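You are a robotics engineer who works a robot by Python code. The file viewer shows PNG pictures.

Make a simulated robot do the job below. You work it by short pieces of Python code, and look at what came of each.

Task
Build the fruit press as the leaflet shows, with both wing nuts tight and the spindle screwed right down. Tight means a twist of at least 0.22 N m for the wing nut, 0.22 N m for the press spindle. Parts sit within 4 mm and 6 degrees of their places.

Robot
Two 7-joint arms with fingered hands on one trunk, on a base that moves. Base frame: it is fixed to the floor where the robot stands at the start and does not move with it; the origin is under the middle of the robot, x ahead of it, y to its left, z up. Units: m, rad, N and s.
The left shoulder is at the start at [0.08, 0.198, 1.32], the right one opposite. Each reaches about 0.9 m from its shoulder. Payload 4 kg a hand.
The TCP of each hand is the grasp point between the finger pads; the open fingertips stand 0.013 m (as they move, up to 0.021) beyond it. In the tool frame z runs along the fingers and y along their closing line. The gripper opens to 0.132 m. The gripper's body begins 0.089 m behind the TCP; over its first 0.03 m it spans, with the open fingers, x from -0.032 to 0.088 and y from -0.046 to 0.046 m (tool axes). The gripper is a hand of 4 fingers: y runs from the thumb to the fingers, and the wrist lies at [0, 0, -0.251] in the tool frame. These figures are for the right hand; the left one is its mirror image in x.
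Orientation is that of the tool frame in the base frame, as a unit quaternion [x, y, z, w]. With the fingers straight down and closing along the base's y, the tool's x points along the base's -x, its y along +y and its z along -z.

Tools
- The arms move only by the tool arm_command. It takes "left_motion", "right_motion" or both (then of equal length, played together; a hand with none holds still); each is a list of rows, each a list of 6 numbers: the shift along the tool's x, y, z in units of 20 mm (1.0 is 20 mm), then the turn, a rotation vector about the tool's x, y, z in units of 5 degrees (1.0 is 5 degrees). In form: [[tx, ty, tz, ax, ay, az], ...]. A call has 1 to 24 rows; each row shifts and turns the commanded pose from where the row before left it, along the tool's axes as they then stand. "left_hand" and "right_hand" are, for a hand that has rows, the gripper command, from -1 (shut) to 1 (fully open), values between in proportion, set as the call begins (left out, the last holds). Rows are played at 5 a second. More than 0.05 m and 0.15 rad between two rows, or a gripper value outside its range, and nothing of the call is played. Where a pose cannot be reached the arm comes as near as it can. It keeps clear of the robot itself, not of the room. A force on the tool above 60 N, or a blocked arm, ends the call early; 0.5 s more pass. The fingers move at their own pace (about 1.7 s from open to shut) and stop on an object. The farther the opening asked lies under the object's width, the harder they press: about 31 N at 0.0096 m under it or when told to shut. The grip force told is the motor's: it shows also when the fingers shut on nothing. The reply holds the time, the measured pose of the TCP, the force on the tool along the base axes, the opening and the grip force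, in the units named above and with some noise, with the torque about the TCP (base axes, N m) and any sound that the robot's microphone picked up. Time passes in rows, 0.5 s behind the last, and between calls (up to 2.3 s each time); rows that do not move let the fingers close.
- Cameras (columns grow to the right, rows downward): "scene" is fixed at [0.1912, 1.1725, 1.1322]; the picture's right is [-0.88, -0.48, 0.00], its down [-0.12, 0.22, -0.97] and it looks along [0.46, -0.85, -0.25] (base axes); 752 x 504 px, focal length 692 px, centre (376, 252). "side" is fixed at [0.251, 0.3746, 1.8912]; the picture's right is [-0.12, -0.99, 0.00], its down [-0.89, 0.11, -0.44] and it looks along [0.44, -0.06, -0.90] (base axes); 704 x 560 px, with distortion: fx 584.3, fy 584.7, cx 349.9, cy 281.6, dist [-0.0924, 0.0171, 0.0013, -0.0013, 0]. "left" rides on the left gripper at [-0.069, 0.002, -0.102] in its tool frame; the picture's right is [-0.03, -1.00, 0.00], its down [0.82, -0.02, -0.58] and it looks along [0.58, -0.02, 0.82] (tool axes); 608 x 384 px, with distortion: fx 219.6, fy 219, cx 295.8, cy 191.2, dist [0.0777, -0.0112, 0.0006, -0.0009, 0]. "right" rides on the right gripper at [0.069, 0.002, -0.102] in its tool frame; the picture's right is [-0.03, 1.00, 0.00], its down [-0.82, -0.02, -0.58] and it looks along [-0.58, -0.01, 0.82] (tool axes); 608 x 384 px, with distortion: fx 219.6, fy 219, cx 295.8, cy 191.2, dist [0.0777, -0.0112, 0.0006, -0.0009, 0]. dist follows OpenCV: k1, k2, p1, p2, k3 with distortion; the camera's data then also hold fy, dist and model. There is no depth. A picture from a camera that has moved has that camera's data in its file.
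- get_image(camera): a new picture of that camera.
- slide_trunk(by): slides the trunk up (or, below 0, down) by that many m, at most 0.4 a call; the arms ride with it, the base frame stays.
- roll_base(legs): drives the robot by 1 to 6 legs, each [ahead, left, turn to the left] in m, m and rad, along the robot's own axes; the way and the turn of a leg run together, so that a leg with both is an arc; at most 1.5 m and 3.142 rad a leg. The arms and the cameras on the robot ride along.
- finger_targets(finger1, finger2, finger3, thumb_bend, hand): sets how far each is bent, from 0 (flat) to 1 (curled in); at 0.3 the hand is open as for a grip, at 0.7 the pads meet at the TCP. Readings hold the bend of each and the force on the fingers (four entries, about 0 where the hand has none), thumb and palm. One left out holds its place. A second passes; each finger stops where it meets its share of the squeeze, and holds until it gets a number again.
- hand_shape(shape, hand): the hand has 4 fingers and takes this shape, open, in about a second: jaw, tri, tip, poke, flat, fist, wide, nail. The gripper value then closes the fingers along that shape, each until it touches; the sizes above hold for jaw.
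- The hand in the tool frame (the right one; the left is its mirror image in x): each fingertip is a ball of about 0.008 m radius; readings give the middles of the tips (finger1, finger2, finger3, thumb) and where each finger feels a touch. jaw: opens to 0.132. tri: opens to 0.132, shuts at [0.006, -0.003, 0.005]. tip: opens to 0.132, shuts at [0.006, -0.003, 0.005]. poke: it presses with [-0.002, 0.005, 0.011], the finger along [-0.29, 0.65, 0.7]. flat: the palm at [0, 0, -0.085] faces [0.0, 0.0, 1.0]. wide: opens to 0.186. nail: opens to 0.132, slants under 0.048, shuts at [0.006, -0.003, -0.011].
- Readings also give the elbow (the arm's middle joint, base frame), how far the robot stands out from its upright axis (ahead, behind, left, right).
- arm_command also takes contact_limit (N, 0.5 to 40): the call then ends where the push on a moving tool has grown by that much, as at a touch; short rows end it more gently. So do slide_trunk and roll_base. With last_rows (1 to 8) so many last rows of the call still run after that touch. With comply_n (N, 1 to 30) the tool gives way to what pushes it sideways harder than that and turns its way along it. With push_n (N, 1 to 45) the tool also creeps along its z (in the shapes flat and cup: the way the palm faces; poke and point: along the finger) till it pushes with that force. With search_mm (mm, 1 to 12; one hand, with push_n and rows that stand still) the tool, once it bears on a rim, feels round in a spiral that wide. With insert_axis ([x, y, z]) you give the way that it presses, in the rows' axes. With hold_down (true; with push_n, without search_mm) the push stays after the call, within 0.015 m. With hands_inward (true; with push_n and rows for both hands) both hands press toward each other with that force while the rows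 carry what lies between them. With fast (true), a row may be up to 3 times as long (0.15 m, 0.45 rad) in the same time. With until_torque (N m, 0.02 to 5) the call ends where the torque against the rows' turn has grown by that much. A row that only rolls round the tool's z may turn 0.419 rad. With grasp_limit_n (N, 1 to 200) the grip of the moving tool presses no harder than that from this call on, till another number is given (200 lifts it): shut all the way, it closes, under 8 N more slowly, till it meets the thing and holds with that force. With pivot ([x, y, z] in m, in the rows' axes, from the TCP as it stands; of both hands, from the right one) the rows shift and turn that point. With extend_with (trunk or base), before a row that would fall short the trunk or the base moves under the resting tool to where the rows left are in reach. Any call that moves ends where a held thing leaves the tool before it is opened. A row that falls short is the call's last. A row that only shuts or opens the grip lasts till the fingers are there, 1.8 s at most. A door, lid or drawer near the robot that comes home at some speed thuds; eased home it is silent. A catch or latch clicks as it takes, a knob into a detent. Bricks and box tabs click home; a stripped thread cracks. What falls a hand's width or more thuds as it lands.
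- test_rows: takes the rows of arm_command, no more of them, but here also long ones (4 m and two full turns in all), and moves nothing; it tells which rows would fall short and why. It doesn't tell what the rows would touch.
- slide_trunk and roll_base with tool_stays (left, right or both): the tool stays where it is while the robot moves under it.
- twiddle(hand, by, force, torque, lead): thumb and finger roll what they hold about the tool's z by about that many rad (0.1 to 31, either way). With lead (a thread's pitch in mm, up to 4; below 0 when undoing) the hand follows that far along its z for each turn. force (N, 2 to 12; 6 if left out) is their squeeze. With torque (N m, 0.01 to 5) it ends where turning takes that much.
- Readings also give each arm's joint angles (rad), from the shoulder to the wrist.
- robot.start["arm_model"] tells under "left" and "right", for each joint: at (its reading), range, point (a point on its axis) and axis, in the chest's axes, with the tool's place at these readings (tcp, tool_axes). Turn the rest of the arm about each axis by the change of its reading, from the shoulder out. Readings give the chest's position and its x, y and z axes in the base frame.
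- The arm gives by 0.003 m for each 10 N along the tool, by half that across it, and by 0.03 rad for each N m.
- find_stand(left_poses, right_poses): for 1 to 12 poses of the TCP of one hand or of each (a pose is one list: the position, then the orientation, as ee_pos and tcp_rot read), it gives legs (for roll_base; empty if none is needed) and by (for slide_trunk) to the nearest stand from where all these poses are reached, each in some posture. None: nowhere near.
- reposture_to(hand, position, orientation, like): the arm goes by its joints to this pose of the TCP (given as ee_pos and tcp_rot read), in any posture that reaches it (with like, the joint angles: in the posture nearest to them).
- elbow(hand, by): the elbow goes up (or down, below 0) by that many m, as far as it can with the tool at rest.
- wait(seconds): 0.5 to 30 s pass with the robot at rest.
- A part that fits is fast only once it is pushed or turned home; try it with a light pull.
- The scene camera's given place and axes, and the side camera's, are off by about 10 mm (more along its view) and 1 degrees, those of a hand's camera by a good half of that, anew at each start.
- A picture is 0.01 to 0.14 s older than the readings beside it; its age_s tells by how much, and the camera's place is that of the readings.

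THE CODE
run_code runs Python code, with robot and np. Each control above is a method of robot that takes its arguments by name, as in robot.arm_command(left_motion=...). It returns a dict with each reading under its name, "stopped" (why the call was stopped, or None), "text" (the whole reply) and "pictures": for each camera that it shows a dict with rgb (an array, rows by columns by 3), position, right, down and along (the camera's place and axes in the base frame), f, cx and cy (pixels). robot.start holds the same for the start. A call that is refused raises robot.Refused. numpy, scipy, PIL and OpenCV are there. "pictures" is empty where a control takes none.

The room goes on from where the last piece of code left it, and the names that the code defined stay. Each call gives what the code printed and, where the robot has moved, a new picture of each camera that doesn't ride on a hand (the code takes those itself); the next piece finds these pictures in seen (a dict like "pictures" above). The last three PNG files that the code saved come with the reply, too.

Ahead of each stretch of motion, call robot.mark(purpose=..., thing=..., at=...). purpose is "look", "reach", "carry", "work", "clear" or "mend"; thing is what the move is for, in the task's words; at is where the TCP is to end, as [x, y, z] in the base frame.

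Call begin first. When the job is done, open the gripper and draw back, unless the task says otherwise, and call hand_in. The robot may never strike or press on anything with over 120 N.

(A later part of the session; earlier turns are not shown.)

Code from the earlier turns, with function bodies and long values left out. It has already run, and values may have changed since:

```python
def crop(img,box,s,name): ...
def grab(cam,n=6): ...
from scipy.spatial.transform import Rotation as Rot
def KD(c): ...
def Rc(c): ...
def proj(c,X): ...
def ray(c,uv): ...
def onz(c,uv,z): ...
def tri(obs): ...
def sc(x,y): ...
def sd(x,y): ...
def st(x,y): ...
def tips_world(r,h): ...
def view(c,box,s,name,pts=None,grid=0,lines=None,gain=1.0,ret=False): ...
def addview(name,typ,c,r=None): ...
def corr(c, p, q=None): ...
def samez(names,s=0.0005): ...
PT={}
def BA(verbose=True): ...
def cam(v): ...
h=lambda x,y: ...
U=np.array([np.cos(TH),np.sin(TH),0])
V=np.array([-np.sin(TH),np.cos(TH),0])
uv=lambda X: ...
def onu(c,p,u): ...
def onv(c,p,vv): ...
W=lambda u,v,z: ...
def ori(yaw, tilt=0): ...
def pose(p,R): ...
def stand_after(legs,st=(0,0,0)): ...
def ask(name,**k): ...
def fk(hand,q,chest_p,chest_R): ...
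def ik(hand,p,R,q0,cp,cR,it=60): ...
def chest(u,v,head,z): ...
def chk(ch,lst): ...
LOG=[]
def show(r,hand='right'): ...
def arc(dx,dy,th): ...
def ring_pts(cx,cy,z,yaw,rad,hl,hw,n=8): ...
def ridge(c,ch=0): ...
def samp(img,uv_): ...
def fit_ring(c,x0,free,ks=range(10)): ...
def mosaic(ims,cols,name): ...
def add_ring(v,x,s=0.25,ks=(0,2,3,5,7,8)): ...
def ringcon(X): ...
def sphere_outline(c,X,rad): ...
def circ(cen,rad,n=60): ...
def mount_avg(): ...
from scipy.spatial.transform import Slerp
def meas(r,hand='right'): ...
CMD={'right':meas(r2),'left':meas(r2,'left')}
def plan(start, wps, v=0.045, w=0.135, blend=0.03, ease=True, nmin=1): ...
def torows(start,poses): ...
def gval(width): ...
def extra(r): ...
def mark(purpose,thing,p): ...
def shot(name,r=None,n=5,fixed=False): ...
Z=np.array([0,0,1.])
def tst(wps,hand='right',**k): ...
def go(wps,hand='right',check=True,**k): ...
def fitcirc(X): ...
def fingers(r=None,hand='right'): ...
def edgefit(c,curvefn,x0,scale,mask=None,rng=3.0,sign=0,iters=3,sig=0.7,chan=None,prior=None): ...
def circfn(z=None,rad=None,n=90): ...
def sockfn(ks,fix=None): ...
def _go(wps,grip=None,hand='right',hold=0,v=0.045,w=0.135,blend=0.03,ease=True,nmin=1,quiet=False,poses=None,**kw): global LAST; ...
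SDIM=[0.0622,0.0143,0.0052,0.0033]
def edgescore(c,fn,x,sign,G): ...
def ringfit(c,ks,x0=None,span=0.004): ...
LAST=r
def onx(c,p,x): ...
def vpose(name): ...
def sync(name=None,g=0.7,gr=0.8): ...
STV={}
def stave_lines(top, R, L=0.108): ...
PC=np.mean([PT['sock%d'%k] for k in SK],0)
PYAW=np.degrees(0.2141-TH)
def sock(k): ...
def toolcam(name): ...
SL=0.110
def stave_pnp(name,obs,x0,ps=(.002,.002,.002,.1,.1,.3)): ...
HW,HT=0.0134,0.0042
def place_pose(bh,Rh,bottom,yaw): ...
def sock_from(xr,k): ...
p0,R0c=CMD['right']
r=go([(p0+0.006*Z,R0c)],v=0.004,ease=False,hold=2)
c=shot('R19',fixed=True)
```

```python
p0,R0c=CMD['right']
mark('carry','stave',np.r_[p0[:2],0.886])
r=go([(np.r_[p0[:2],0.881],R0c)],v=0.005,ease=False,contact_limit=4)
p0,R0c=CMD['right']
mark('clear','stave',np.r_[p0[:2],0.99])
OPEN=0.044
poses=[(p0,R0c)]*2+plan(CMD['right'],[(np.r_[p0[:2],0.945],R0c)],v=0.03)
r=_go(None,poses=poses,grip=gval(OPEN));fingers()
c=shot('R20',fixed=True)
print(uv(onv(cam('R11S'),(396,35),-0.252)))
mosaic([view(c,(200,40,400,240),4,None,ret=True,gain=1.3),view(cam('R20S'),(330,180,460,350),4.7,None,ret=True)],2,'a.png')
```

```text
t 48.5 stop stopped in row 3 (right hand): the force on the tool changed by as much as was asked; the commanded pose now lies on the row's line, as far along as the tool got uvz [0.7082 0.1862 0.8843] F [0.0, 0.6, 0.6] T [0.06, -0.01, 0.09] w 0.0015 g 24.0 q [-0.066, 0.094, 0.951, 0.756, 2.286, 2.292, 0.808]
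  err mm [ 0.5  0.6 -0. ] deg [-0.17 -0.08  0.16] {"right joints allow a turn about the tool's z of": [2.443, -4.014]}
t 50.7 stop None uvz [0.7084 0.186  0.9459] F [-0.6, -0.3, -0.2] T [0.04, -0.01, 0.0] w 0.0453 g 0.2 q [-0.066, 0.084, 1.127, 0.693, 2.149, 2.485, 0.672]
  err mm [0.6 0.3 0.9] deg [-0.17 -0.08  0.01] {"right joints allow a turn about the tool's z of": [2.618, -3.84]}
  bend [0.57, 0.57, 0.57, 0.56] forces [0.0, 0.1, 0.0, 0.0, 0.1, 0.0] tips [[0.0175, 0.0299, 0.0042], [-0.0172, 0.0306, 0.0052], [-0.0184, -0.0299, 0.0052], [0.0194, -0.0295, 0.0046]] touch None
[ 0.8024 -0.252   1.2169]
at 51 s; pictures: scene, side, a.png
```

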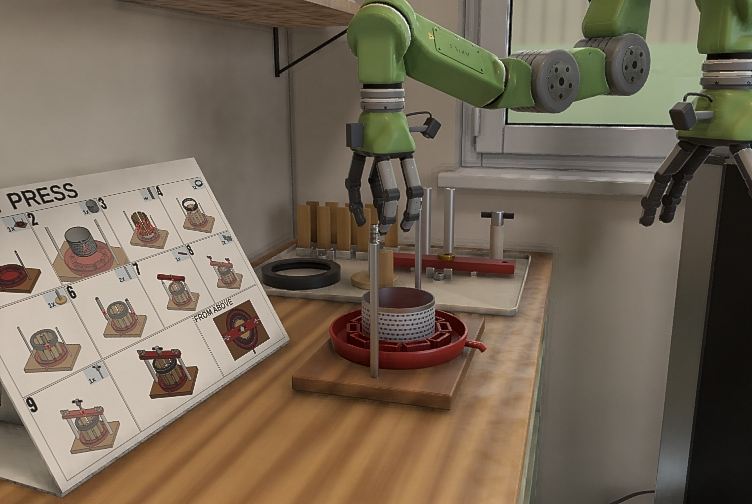

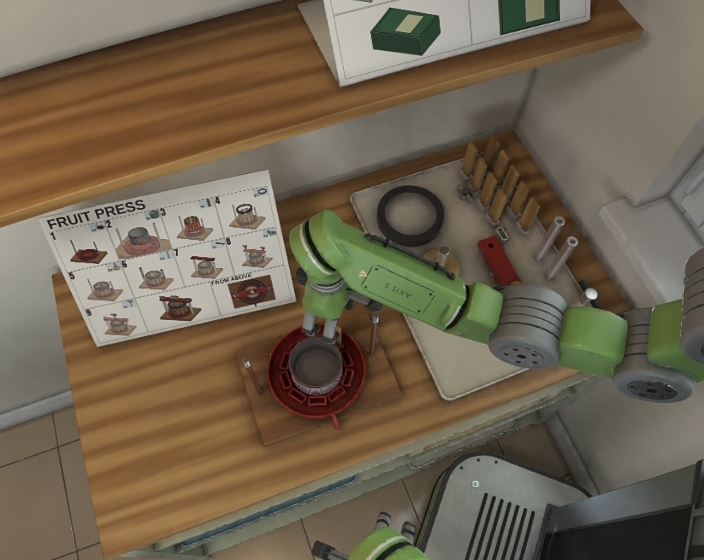

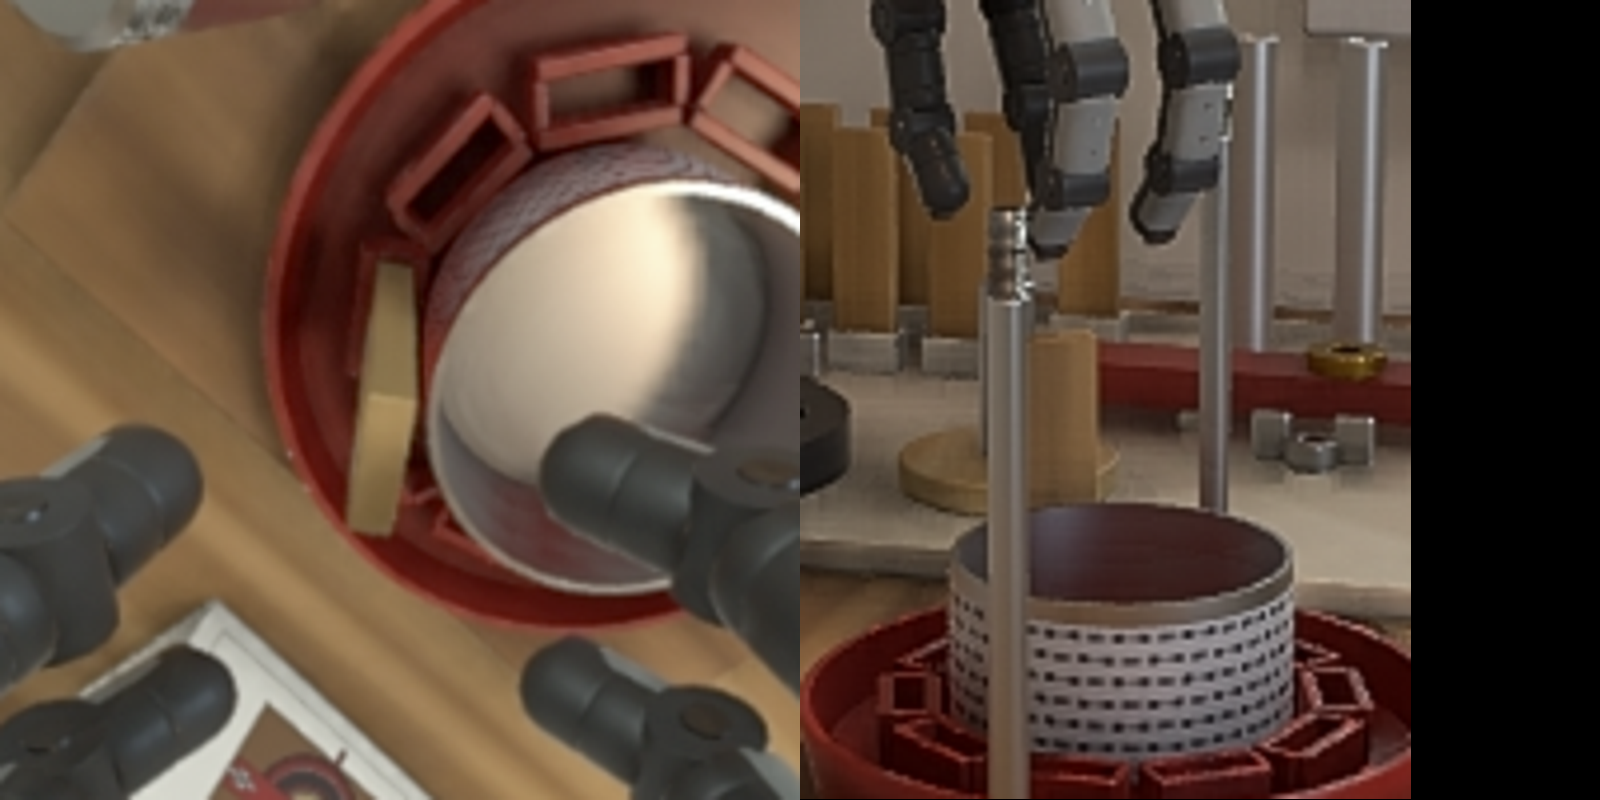

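```python
RUV=np.array([U,V,Z]).T
def finger_pts(sx,sy,ty):
    tt=[0.008,0.0215,0.050,0.074,0.10]
    dip=(np.interp(ty,tt,[0.027,0.036,0.054,0.069,0.088]),np.interp(ty,tt,[-0.011,-0.0135,-0.018,-0.020,-0.027]))
    pip=(np.interp(ty,tt,[0.043,0.048,0.056,0.058,0.068]),np.interp(ty,tt,[-0.043,-0.0444,-0.049,-0.051,-0.056]))
    K=np.array([[ty,0.005,0.008],[*dip,0.0095],[*pip,0.0115],[0.032,-0.088,0.011]]);out=[]
    for a,b in zip(K[:-1],K[1:]):
        for t in np.linspace(0,1,5): k=a+(b-a)*t;out.append([sx*0.018,sy*k[0],k[1],k[2]])
    return out
def hand_model(tyA,tyB):
    S_=[];N=[]
    for sx,ty,nm_ in ((1,tyA,'A'),(-1,tyB,'B')):
        for sy in (1,-1): f=finger_pts(sx,sy,ty);S_+=f;N+=['finger%s%+d'%(nm_,sy)]*len(f)
    for x in np.linspace(-.025,.025,5):
        for y in np.linspace(-.036,.036,7):
            for z in (-0.096,-0.115): S_.append([x,y,z,0.01]);N.append('palm')
    for x in (0.05,0.066,0.08):
        for z in (-0.11,-0.125): S_.append([x,0,z,0.014]);N.append('camera')
    for z in (-0.11,-0.128):
        for y in (-0.006,0.006): S_.append([-0.04,y,z,0.011]);N.append('box')
    for z in (-0.14,-0.17,-0.20): S_.append([0,0,z,0.033]);N.append('flange')
    S_.append([0,0,-0.251,0.052]);N.append('wrist')
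    return np.array(S_),N
def sd_cyl(c,r,z0,z1):
    def f(P_):
        d=np.c_[np.hypot(P_[:,0]-c[0],P_[:,1]-c[1])-r,np.abs(P_[:,2]-(z0+z1)/2)-(z1-z0)/2]
        return np.minimum(d.max(1),0)+np.linalg.norm(np.maximum(d,0),axis=1)
    return f
def sd_box(c,hs,yaw=0):
    R=Rot.from_euler('z',yaw,degrees=True).as_matrix()
    def f(P_):
        d=np.abs((P_-np.array(c))@R)-np.array(hs);return np.minimum(d.max(1),0)+np.linalg.norm(np.maximum(d,0),axis=1)
    return f
def sd_cap(a,b,r):
    a=np.array(a);b=np.array(b)
    def f(P_):
        t=np.clip((P_-a)@(b-a)/((b-a)@(b-a)),0,1);return np.linalg.norm(P_-a-t[:,None]*(b-a),axis=1)-r
    return f
OB={'rodL':sd_cyl(uv(PT['rodL top']),0.005,0.78,0.972),'rodR':sd_cyl(uv(PT['rodR top']),0.005,0.78,0.972),
 'sleeve1':sd_cyl(uv(PT['sleeve1']),0.0105,0.76,0.914),'sleeve2':sd_cyl(uv(PT['sleeve2']),0.0105,0.76,0.914),'spindle':sd_box((0.6024,-0.3143,0.82),(0.031,0.013,0.051)),
 'stem':sd_cyl(uv(PT['plate stem']),0.01,0.76,0.848),'plate':sd_cyl(uv(PT['plate stem']),0.041,0.76,0.78),'hoop':sd_cyl((0.944,-0.085),0.075,0.76,0.79),'beam':sd_box((0.69,-0.2145,0.78),(0.131,0.018,0.018)),
 'nut2':sd_cyl((0.97,-0.22),0.025,0.76,0.79),'nut1':sd_cyl((0.675,-0.145),0.025,0.76,0.79),
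 'basket':sd_cyl(uv(PC),0.05,0.78,0.847),'pan':sd_cyl(uv(PC),0.093,0.76,0.806),'table':sd_box((0.8,0.13,0.7),(0.305,0.575,0.066)),
 'shelf':sd_box((1.0,0.3,1.26),(0.139,0.72,0.012)),'bracket':sd_cap((1.095,-0.338,1.14),(0.915,-0.338,1.245),0.006),'wallR':sd_box((0.5,-0.94,1),(1.5,0.5,1)),'wallB':sd_box((1.6,0,1),(0.5,1.5,1)),
 'sill':sd_box((0.3,-0.44,0.92),(0.44,0.05,0.02)),'leaflet':sd_cap((0.845,0.22,0.765),(0.99,0.2,1.024),0.005)}
def sd_leaf(P_):
    a=uv(W(0.843,0.219,0.763));b=np.array([0.992,0.202,1.024]);cL=np.array([0.895,0.637,0.762])
    e1=(b-a)/np.linalg.norm(b-a);e2=cL-a;e2-=e1*(e2@e1);L2=np.linalg.norm(e2);e2/=L2;e3=np.cross(e1,e2)
    Q=np.c_[(P_-a)@e1,(P_-a)@e2,(P_-a)@e3];hs=np.array([np.linalg.norm(b-a)/2,L2/2,0.003]);d=np.abs(Q-hs*[1,1,0])-hs
    return np.minimum(d.max(1),0)+np.linalg.norm(np.maximum(d,0),axis=1)
OB['leaflet']=sd_leaf
for n,p in STV.items():
    if n!='A5': q=uv(p);OB[n]=sd_box((q[0],q[1],0.82),(0.0135,0.0042,0.055));OB['h'+n]=sd_box((q[0],q[1],0.775),(0.018,0.009,0.01))
def placed(k):
    q=uv(sock(k));OB['s%d'%k]=sd_box((q[0],q[1],0.843),(0.0135,0.0042,0.055),PYAW+36*k)
placed(6)
def stave_model(top,Rh):
    return [list(top+Rh@np.array([a,0,z]))+[0.0045] for a in (-0.009,0,0.009) for z in np.linspace(0.004,0.104,11)]
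def clear(wps,tyA=0.03,tyB=0.03,held=None,skip=(),start=None,lim=0.02,blend=0.03,skiph=()):
    start=start or CMD['right'];poses=[start]+plan(start,wps,v=0.004,w=0.03,blend=blend,ease=False)
    S_,N=hand_model(tyA,tyB)
    if held is not None: S_=np.r_[S_,np.array(held)];N=N+['held']*len(held)
    N=np.array(N);P_=np.concatenate([(p+S_[:,:3]@R.T)@RUV for p,R in poses]);rad=np.tile(S_[:,3],len(poses));NN=np.tile(N,len(poses));out=[]
    for n,f in OB.items():
        if n in skip: continue
        d=f(P_)-rad
        if n in skiph: d[NN=='held']=9
        i=d.argmin()
        if d[i]<lim: out.append((round(d[i]*1000,1),n,str(NN[i]),round(i//len(S_)/(len(poses)-1+1e-9),2)))
    out.sort();print('clearance mm:',out);return out[0][0] if out else 99
def grasp_pose(name,tilt,pair=1,depth=0.012):
    R=ori(0.4,tilt);return STV[name]-depth*Z-R@np.array([pair*0.018,0,0.004]),R
sync('R20')
gp,gR=grasp_pose('B5',0)
wps=[(W(0.725,0.17,0.995),ori(40)),(W(0.765,0.04,0.99),ori(25)),(W(0.81,-0.17,0.925),ori(5)),(gp+0.033*Z,gR),(gp,gR)]
clear(wps);print(tst(wps,v=0.04))
```

```text
clearance mm: [(np.float64(2.4), 'A4', 'fingerB+1', np.float64(1.0)), (np.float64(16.2), 'B4', 'fingerB-1', np.float64(0.91)), (np.float64(16.3), 'B5', 'fingerA-1', np.float64(0.91))]
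None
at 51 s; pictures: scene, side
```

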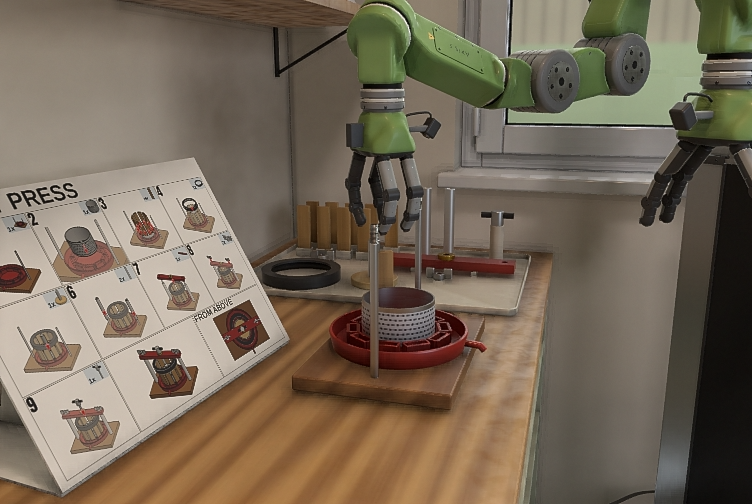

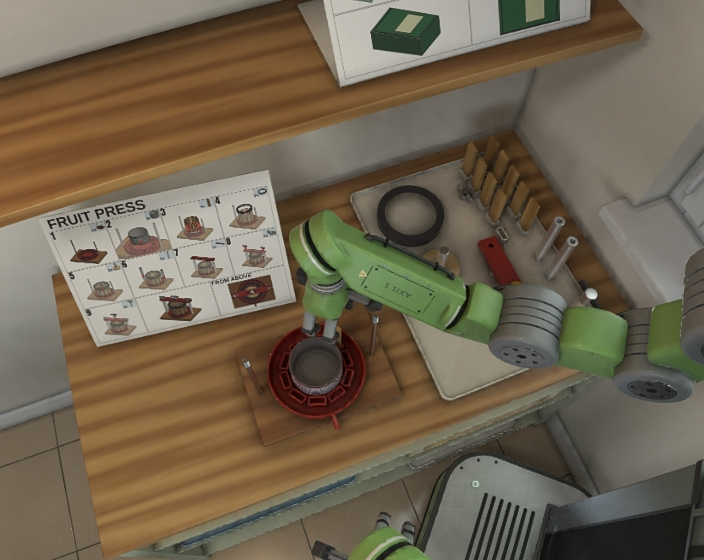

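```python
def plan(start,wps,v=0.045,w=0.135,blend=0.03,ease=True,nmin=1):
    P_=[np.array(start[0],float)]+[np.array(p,float) for p,_ in wps];Rs=[start[1]]+[R for _,R in wps]
    segs=[np.linalg.norm(b-a) for a,b in zip(P_[:-1],P_[1:])];n=len(segs);dense=[];par=[]
    lin=lambda i,t:P_[i]+(P_[i+1]-P_[i])*t
    bl=blend if np.ndim(blend) else [blend]*(n-1)
    cut=[0]+[min(bl[i-1],0.5*segs[i-1],0.5*segs[i]) for i in range(1,n)]+[0]
    for i in range(n):
        L=max(segs[i],1e-9);t0=cut[i]/L;t1=1-cut[i+1]/L
        for t in np.linspace(t0,t1,60): dense.append(lin(i,t));par.append(i+t)
        if i<n-1 and cut[i+1]>0:
            t2=cut[i+1]/max(segs[i+1],1e-9);A,B,C=lin(i,t1),P_[i+1],lin(i+1,t2)
            for t in np.linspace(0,1,20)[1:-1]:
                dense.append((1-t)**2*A+2*t*(1-t)*B+t*t*C);par.append((1-t)**2*(i+t1)+2*t*(1-t)*(i+1)+t*t*(i+1+t2))
    dense=np.array(dense);par=np.clip(np.array(par),0,n)
    sl=Slerp(np.arange(n+1),Rot.from_matrix(np.array(Rs)));RR=sl(par)
    dp=np.linalg.norm(np.diff(dense,axis=0),axis=1);da=(RR[:-1].inv()*RR[1:]).magnitude()
    ds=np.maximum(dp/v,da/w)+1e-9;s_=np.r_[0,np.cumsum(ds)];sm=(s_[1:]+s_[:-1])/2
    if ease: ds=ds/np.minimum(1,np.minimum(np.sqrt(0.05+0.55*sm),np.sqrt(0.02+0.35*(s_[-1]-sm))))
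    T=np.r_[0,np.cumsum(ds)];N=max(nmin,int(np.ceil(T[-1]-1e-6)));ts=np.arange(1,N+1)/N*T[-1]
    pp=np.stack([np.interp(ts,T,dense[:,k]) for k in range(3)],1);pr=sl(np.clip(np.interp(ts,T,par),0,n)).as_matrix()
    return list(zip(pp,pr))
wps=[(W(0.725,0.17,0.995),ori(40)),(W(0.765,0.04,0.99),ori(25)),(W(0.81,-0.17,0.925),ori(5)),(gp+0.036*Z,gR),(gp,gR)]
bl=[.03,.05,.05,.018]
clear(wps,0.023,0.023,blend=bl);print(len(plan(CMD['right'],wps,blend=bl)))
mark('reach','stave',gp)
r=go(wps,blend=bl,grip=gval(0.030));fingers()
c=shot('R21')
view(c,(200,30,400,240),5,'a.png',grid=20,lines=[proj(c,l) for l in stave_lines(STV['B5'],ori(0.4))],gain=1.3)
```

```text
clearance mm: [(np.float64(5.7), 'A4', 'fingerB+1', np.float64(1.0)), (np.float64(10.8), 'B4', 'fingerB+1', np.float64(0.98)), (np.float64(10.8), 'B5', 'fingerA+1', np.float64(0.98))]
17
t 55.3 stop None uvz [ 0.8449 -0.3113  0.868 ] F [-0.1, 0.6, 0.1] T [-0.02, -0.03, 0.04] w 0.0285 g 0.0 q [1.1, -0.03, 0.991, 0.81, 2.347, 2.22, 0.499]
  err mm [ 0.  -0.5  1. ] deg [-0.2   0.25  0.09] {"right joints allow a turn about the tool's z of": [2.618, -3.665]}
  bend [0.61, 0.61, 0.61, 0.62] forces [0.0, 0.0, 0.1, 0.0, 0.0, 0.0] tips [[0.0178, 0.0233, 0.0046], [-0.0186, 0.0225, 0.0044], [-0.018, -0.0227, 0.0057], [0.0184, -0.0232, 0.0064]] touch None
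at 55 s; pictures: scene, side, a.png
```

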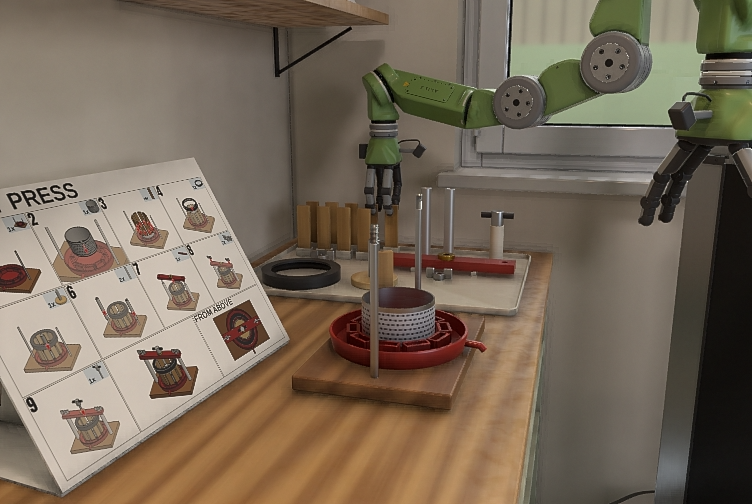

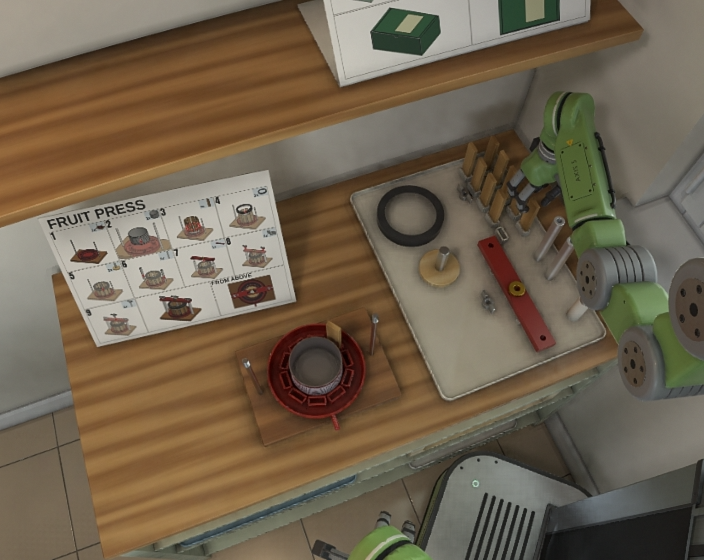

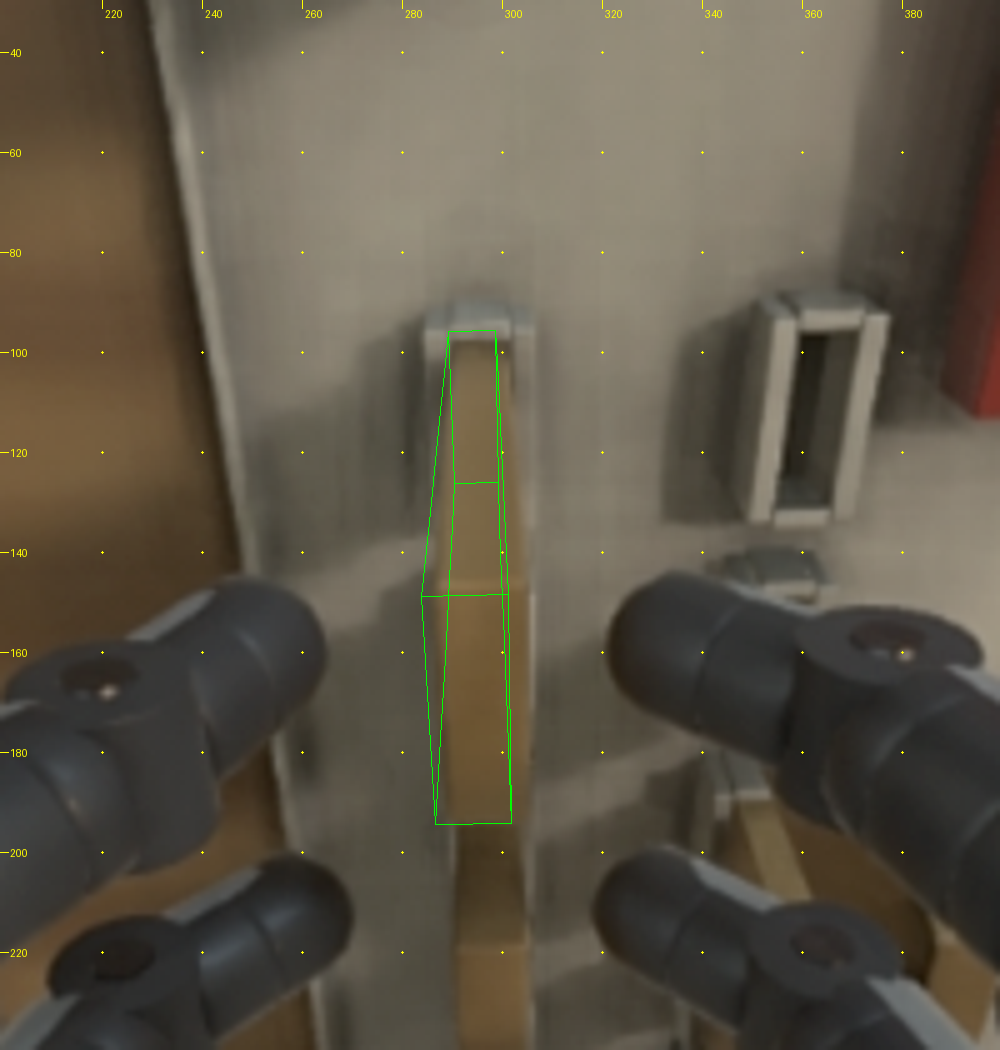

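```python
def ft(**k):
    global LAST
    r=robot.finger_targets(hand='right',**k);LAST=r;LOG.append(r);show(r);fingers();return r
r=ft(finger1=0.78,thumb_bend=0.78)
c=shot('R22')
view(c,(200,30,400,240),5,'a.png',grid=20,lines=[proj(c,l) for l in stave_lines(STV['B5'],ori(0.4))],gain=1.3)
```

```text
t 56.3 stop None uvz [ 0.8449 -0.3114  0.8679] F [-0.7, 0.0, 0.0] T [0.0, 0.0, -0.03] w 0.0045 g 11.5 q [1.1, -0.028, 0.991, 0.81, 2.349, 2.22, 0.499]
  bend [0.65, 0.61, 0.61, 0.72] forces [11.3, 0.0, 0.0, 0.1, 11.3, 0.0] tips [[0.0175, 0.0173, 0.004], [-0.0186, 0.0225, 0.0044], [-0.018, -0.0227, 0.0057], [0.0179, -0.0022, 0.0018]] touch [[0.0182, 0.0122, 0.0041], None, None, [0.0177, 0.0031, 0.0018]]
at 56 s; pictures: scene, side, a.png
```

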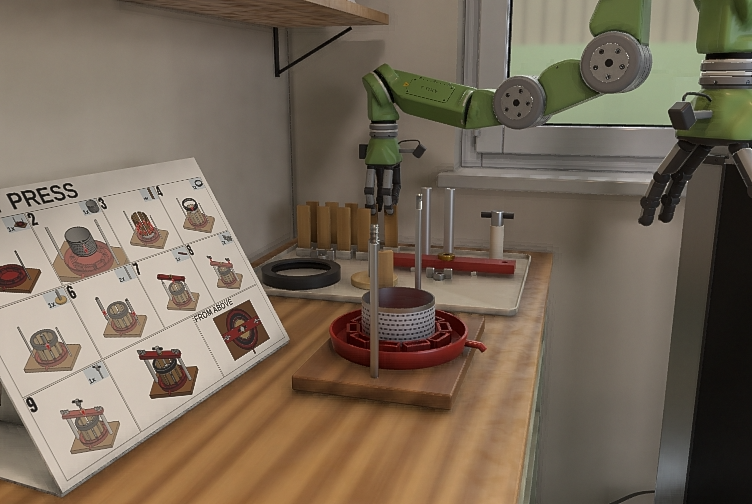

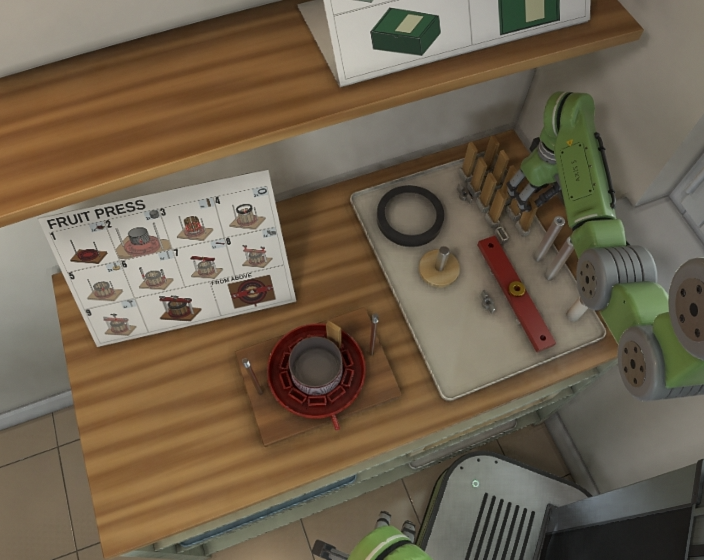

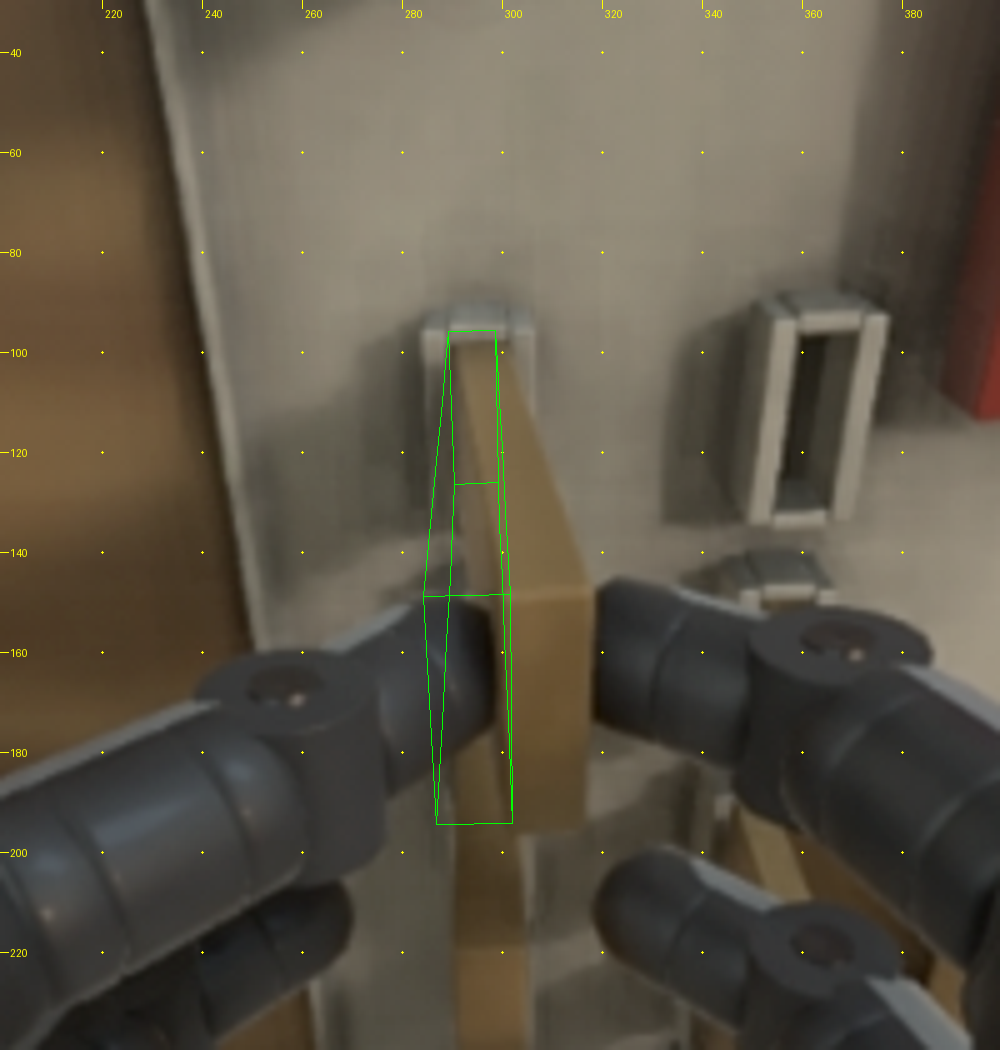

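```python
r=ft(thumb_bend=0.695)
c=shot('R23')
view(c,(200,30,400,240),5,'a.png',grid=20,lines=[proj(c,l) for l in stave_lines(STV['B5'],ori(0.4))],gain=1.3)
```

```text
t 57.4 stop None uvz [ 0.845  -0.3114  0.8679] F [0.1, 0.1, -0.3] T [-0.02, 0.06, -0.01] w 0.0116 g 0.0 q [1.1, -0.028, 0.991, 0.81, 2.349, 2.22, 0.499]
  bend [0.65, 0.61, 0.61, 0.69] forces [0.1, 0.0, 0.0, 0.0, 0.1, 0.0] tips [[0.0175, 0.0173, 0.004], [-0.0186, 0.0225, 0.0044], [-0.018, -0.0227, 0.0057], [0.0173, -0.0109, 0.0057]] touch None
at 57 s; pictures: scene, side, a.png
```

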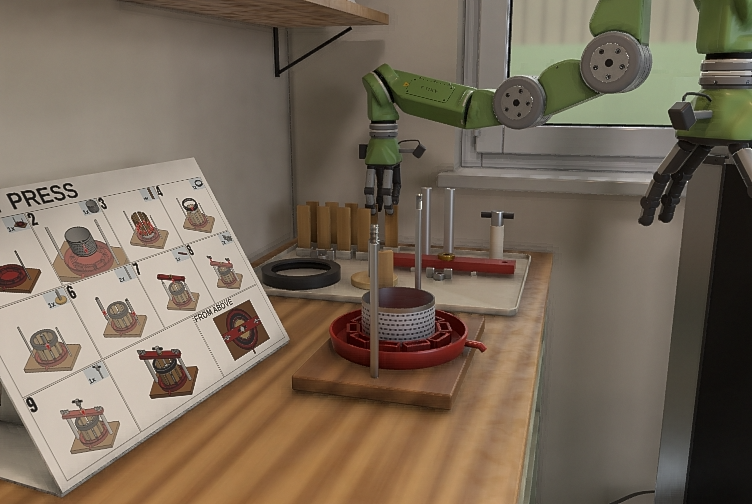

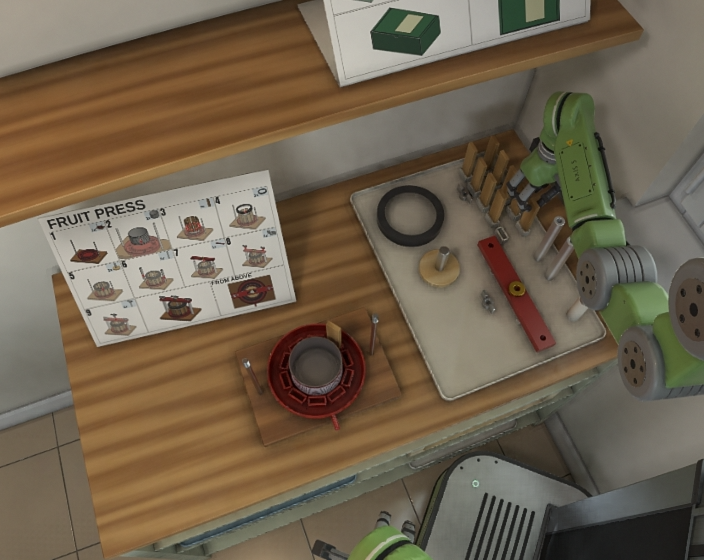

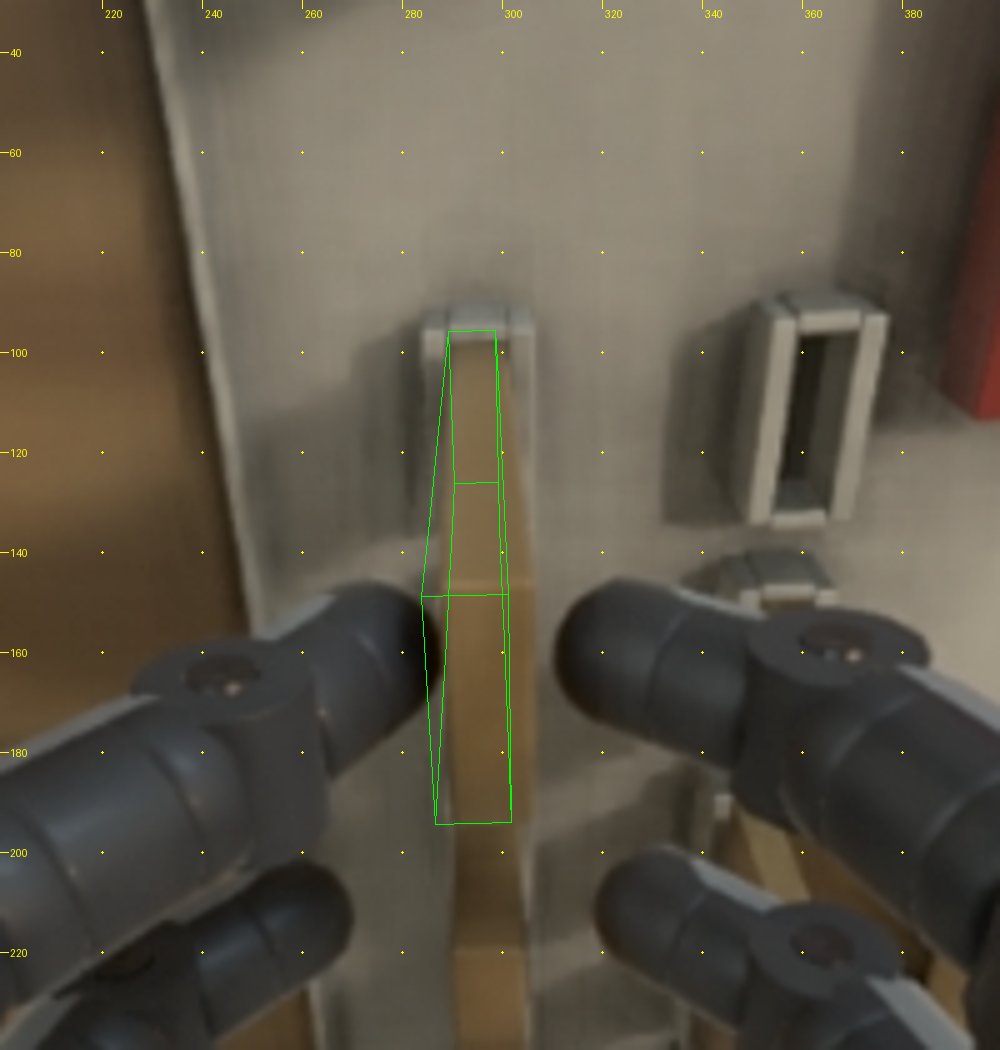

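```python
r=ft(finger1=0.712,thumb_bend=0.712)
c=shot('R24')
view(c,(200,30,400,240),5,'a.png',grid=20,lines=[proj(c,l) for l in stave_lines(STV['B5'],ori(0.4))],gain=1.3)
```

```text
t 58.4 stop None uvz [ 0.8448 -0.3103  0.8677] F [-0.6, 1.2, 1.6] T [0.0, 0.01, -0.03] w 0.0054 g 7.1 q [1.1, -0.028, 0.993, 0.81, 2.347, 2.222, 0.497]
  bend [0.65, 0.61, 0.61, 0.7] forces [6.6, 0.1, 0.1, 0.0, 6.5, 0.0] tips [[0.0175, 0.0136, 0.008], [-0.0186, 0.0225, 0.0044], [-0.018, -0.0227, 0.0057], [0.019, -0.0064, 0.0051]] touch [[0.0192, 0.009, 0.0082], None, None, [0.0192, -0.0004, 0.0054]]
at 58 s; pictures: scene, side, a.png
```

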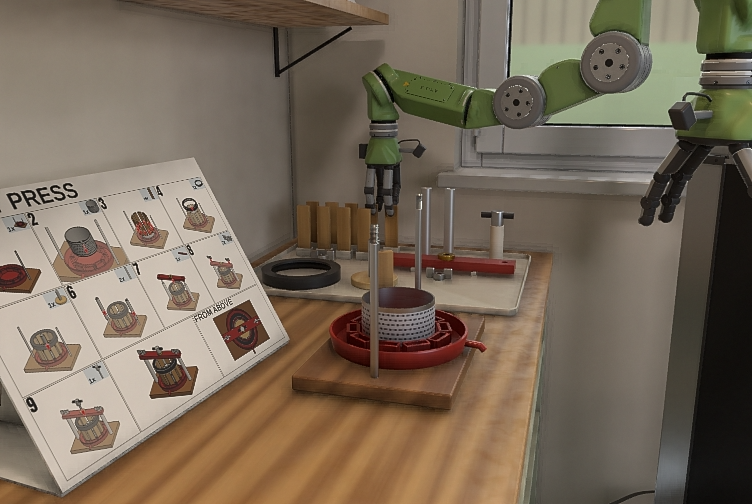

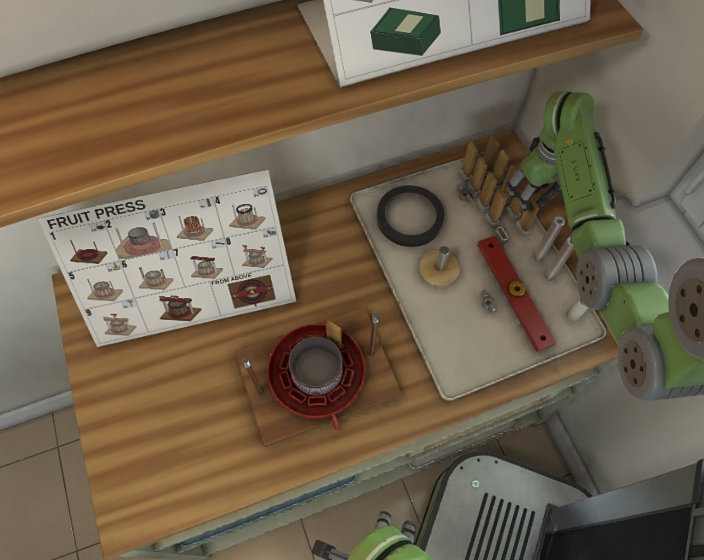

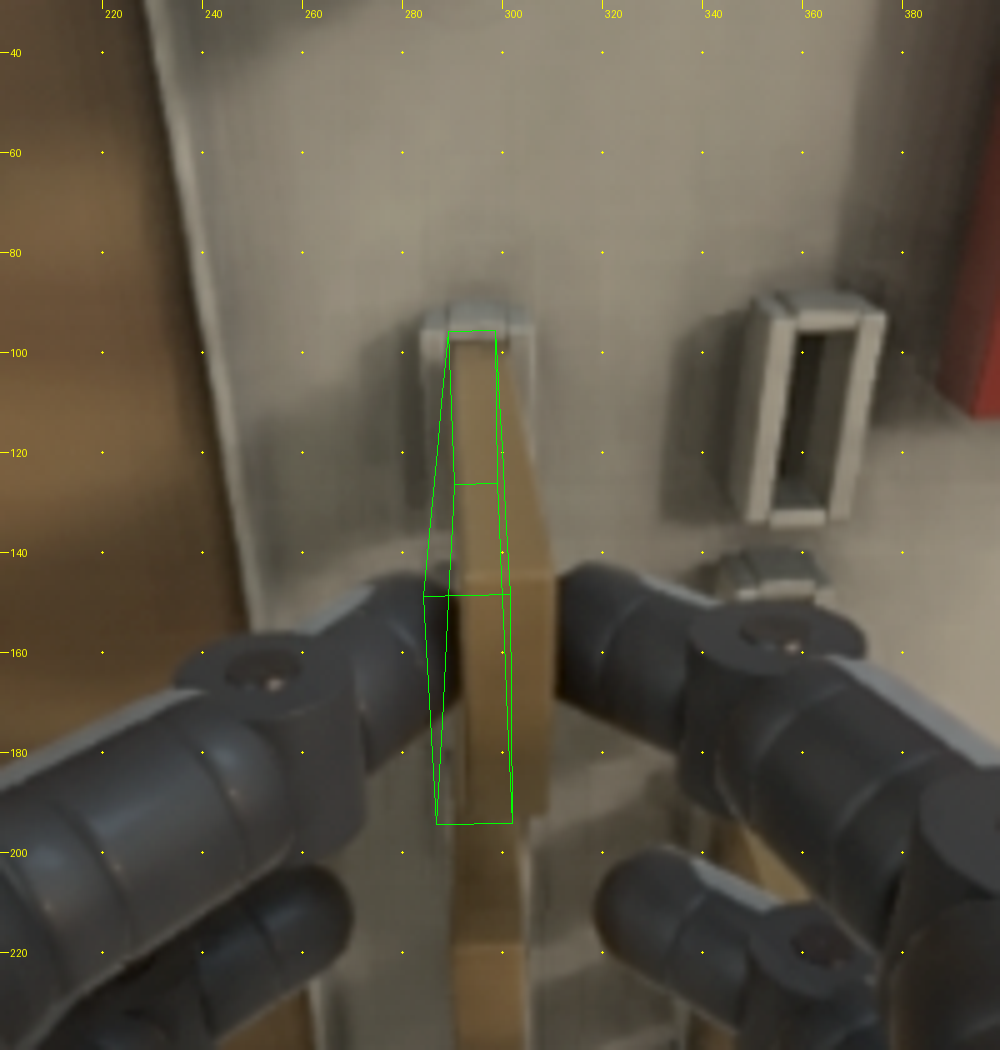

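```python
sync('R24',0.5,0.7)
p0,R0c=CMD['right']
top=np.array([0.0195,0.003,-0.007]);Rh=np.eye(3);bh=top+[0,0,0.11]
tp,tR=place_pose(bh,Rh,np.r_[sock(7)[:2],0.86],PYAW+72)
wps=[(p0+0.04*Z,R0c),(W(0.81,-0.19,0.935),ori(10)),(W(0.775,-0.06,0.985),ori(30)),(W(0.765,0.14,1.0),ori(60)),(np.r_[tp[:2],1.0],tR),(tp,tR)]
bl=[.018,.05,.05,.04,.02]
OB.pop('B5');clear(wps,0.012,0.023,held=stave_model(top,Rh),blend=bl,skiph=('hB5','table'))
mark('carry','stave',np.r_[tp[:2],0.891])
r=go(wps,blend=bl);fingers()
c=shot('R25',fixed=True)
p,R=vpose('R25')
pp=proj(c,sockfn(range(10),fix=SDIM)([PC[0],PC[1],PC[2],0.2141])[0])
mosaic([view(c,(240,40,360,220),6,None,ret=True,lines=[proj(c,l) for l in stave_lines(p+R@top,R@Rh,SL)]+[[q,q+.2] for q in pp],gain=1.3,grid=20),view(cam('R25S'),(310,160,420,330),6.3,None,ret=True,lines=[proj(cam('R25S'),l) for l in stave_lines(p+R@top,R@Rh,SL)])],2,'a.png')
```

```text
clearance mm: [(np.float64(6.2), 'A4', 'fingerB+1', np.float64(0.0)), (np.float64(7.0), 's6', 'held', np.float64(0.92)), (np.float64(10.5), 'B4', 'fingerB+1', np.float64(0.0)), (np.float64(15.5), 'hB4', 'held', np.float64(0.0)), (np.float64(18.0), 'basket', 'held', np.float64(1.0))]
t 63.2 stop None uvz [0.7413 0.233  0.9616] F [0.2, -0.2, -0.6] T [0.0, -0.01, -0.02] w 0.0052 g 6.3 q [-0.065, 0.396, 0.855, 0.646, 2.213, 2.428, 0.29]
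  err mm [ 1.   0.9 -1.4] deg [ 0.21 -0.14 -0.11] {"right joints allow a turn about the tool's z of": [2.967, -3.491]}
  bend [0.64, 0.61, 0.61, 0.71] forces [6.4, 0.1, 0.0, 0.0, 6.2, 0.0] tips [[0.0178, 0.0158, 0.0094], [-0.0186, 0.0225, 0.0044], [-0.018, -0.0227, 0.0057], [0.0193, -0.0035, 0.0043]] touch [[0.0189, 0.0108, 0.0073], None, None, [0.0189, 0.0025, 0.0059]]
at 63 s; pictures: scene, side, a.png
```

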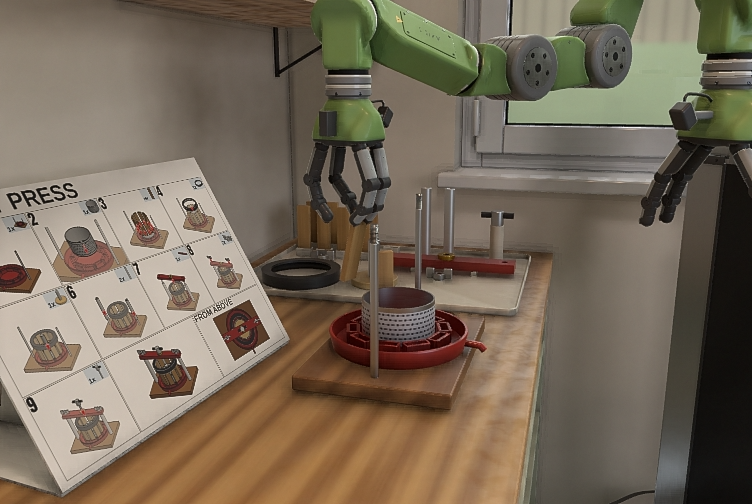

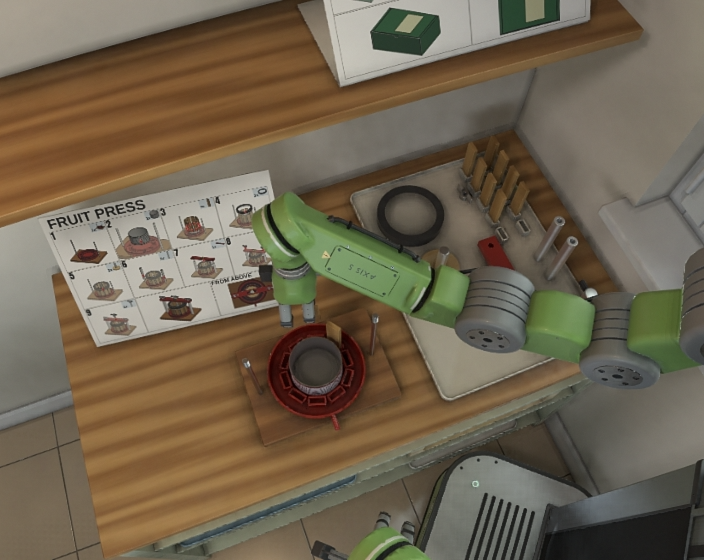

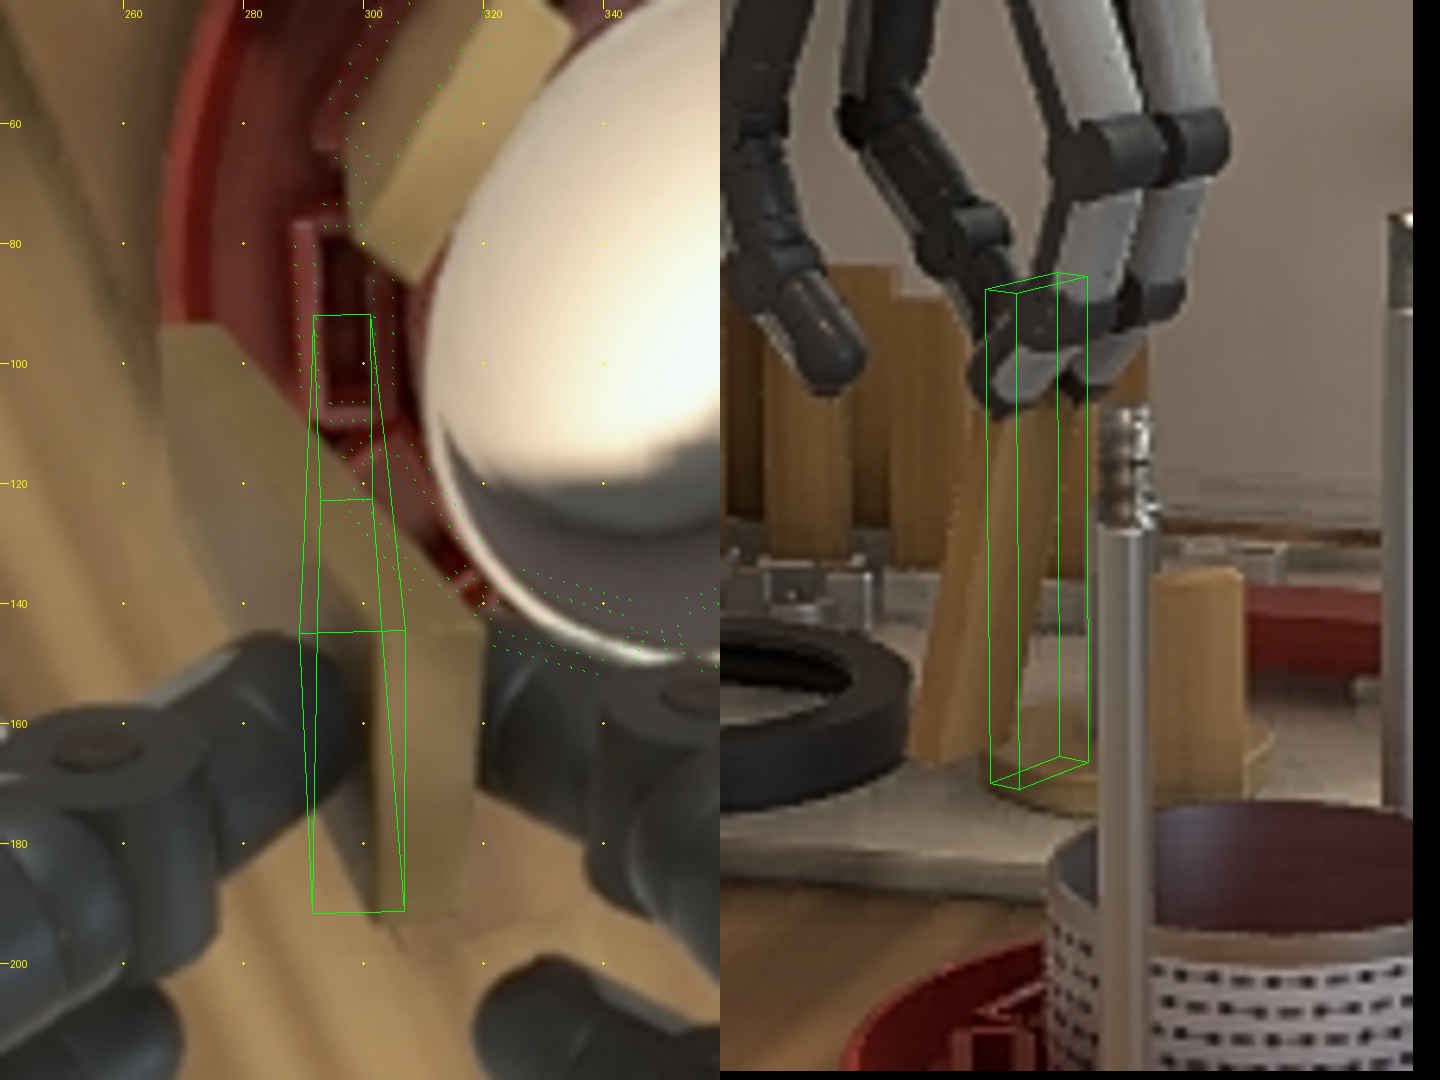

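```python
obs=[((HW,-HT,0),(301.5,144.7)),((HW,HT,0),(320,143.7)),((-HW,-HT,0),(302.5,193.7)),((-HW,HT,0),(317.5,192)),((HW,-HT,SL),(266.3,93.5)),((HW,HT,SL),(275.8,93.3))]
x,e=stave_pnp('R25',obs,np.array([0.019,0.009,-0.006,0.26,0,0]),ps=(.002,.002,.001,.1,.1,.3));print(x[:3],np.degrees(x[3:]),e.round(1))
Rh=Rot.from_rotvec(x[3:]).as_matrix();top=x[:3];bh=top+Rh[:,2]*SL;print(bh)
p,R=vpose('R25');c=cam('R25')
mosaic([view(c,(240,70,350,210),7,None,ret=True,lines=[proj(c,l) for l in stave_lines(p+R@top,R@Rh,SL)],gain=1.3,grid=10),view(cam('R25S'),(325,190,395,300),9,None,ret=True,lines=[proj(cam('R25S'),l) for l in stave_lines(p+R@top,R@Rh,SL)])],2,'a.png')
tp,tR=place_pose(bh,Rh,np.r_[sock(7)[:2],0.825],PYAW+72)
sync('R25')
wps=[(tp+0.03*Z,tR),(tp,tR)]
clear(wps,0.012,0.023,held=stave_model(top,Rh));print(tst(wps,v=0.02,w=0.08))
```

```text
[ 0.0192  0.0086 -0.007 ] [14.2315 -0.0923  0.3803] [ 1.   1.5 -0.4 -0.9 -0.8  0.4 -0.1 -1.4 -0.4  0.6  0.5 -0.4  0.1 -0.2 -1.  -0.1 -0.   0. ]
[ 0.0191 -0.0184  0.0996]
clearance mm: [(np.float64(7.6), 'basket', 'held', np.float64(0.75)), (np.float64(11.4), 's6', 'held', np.float64(0.56))]
None
at 63 s; pictures: scene, side, a.png
```

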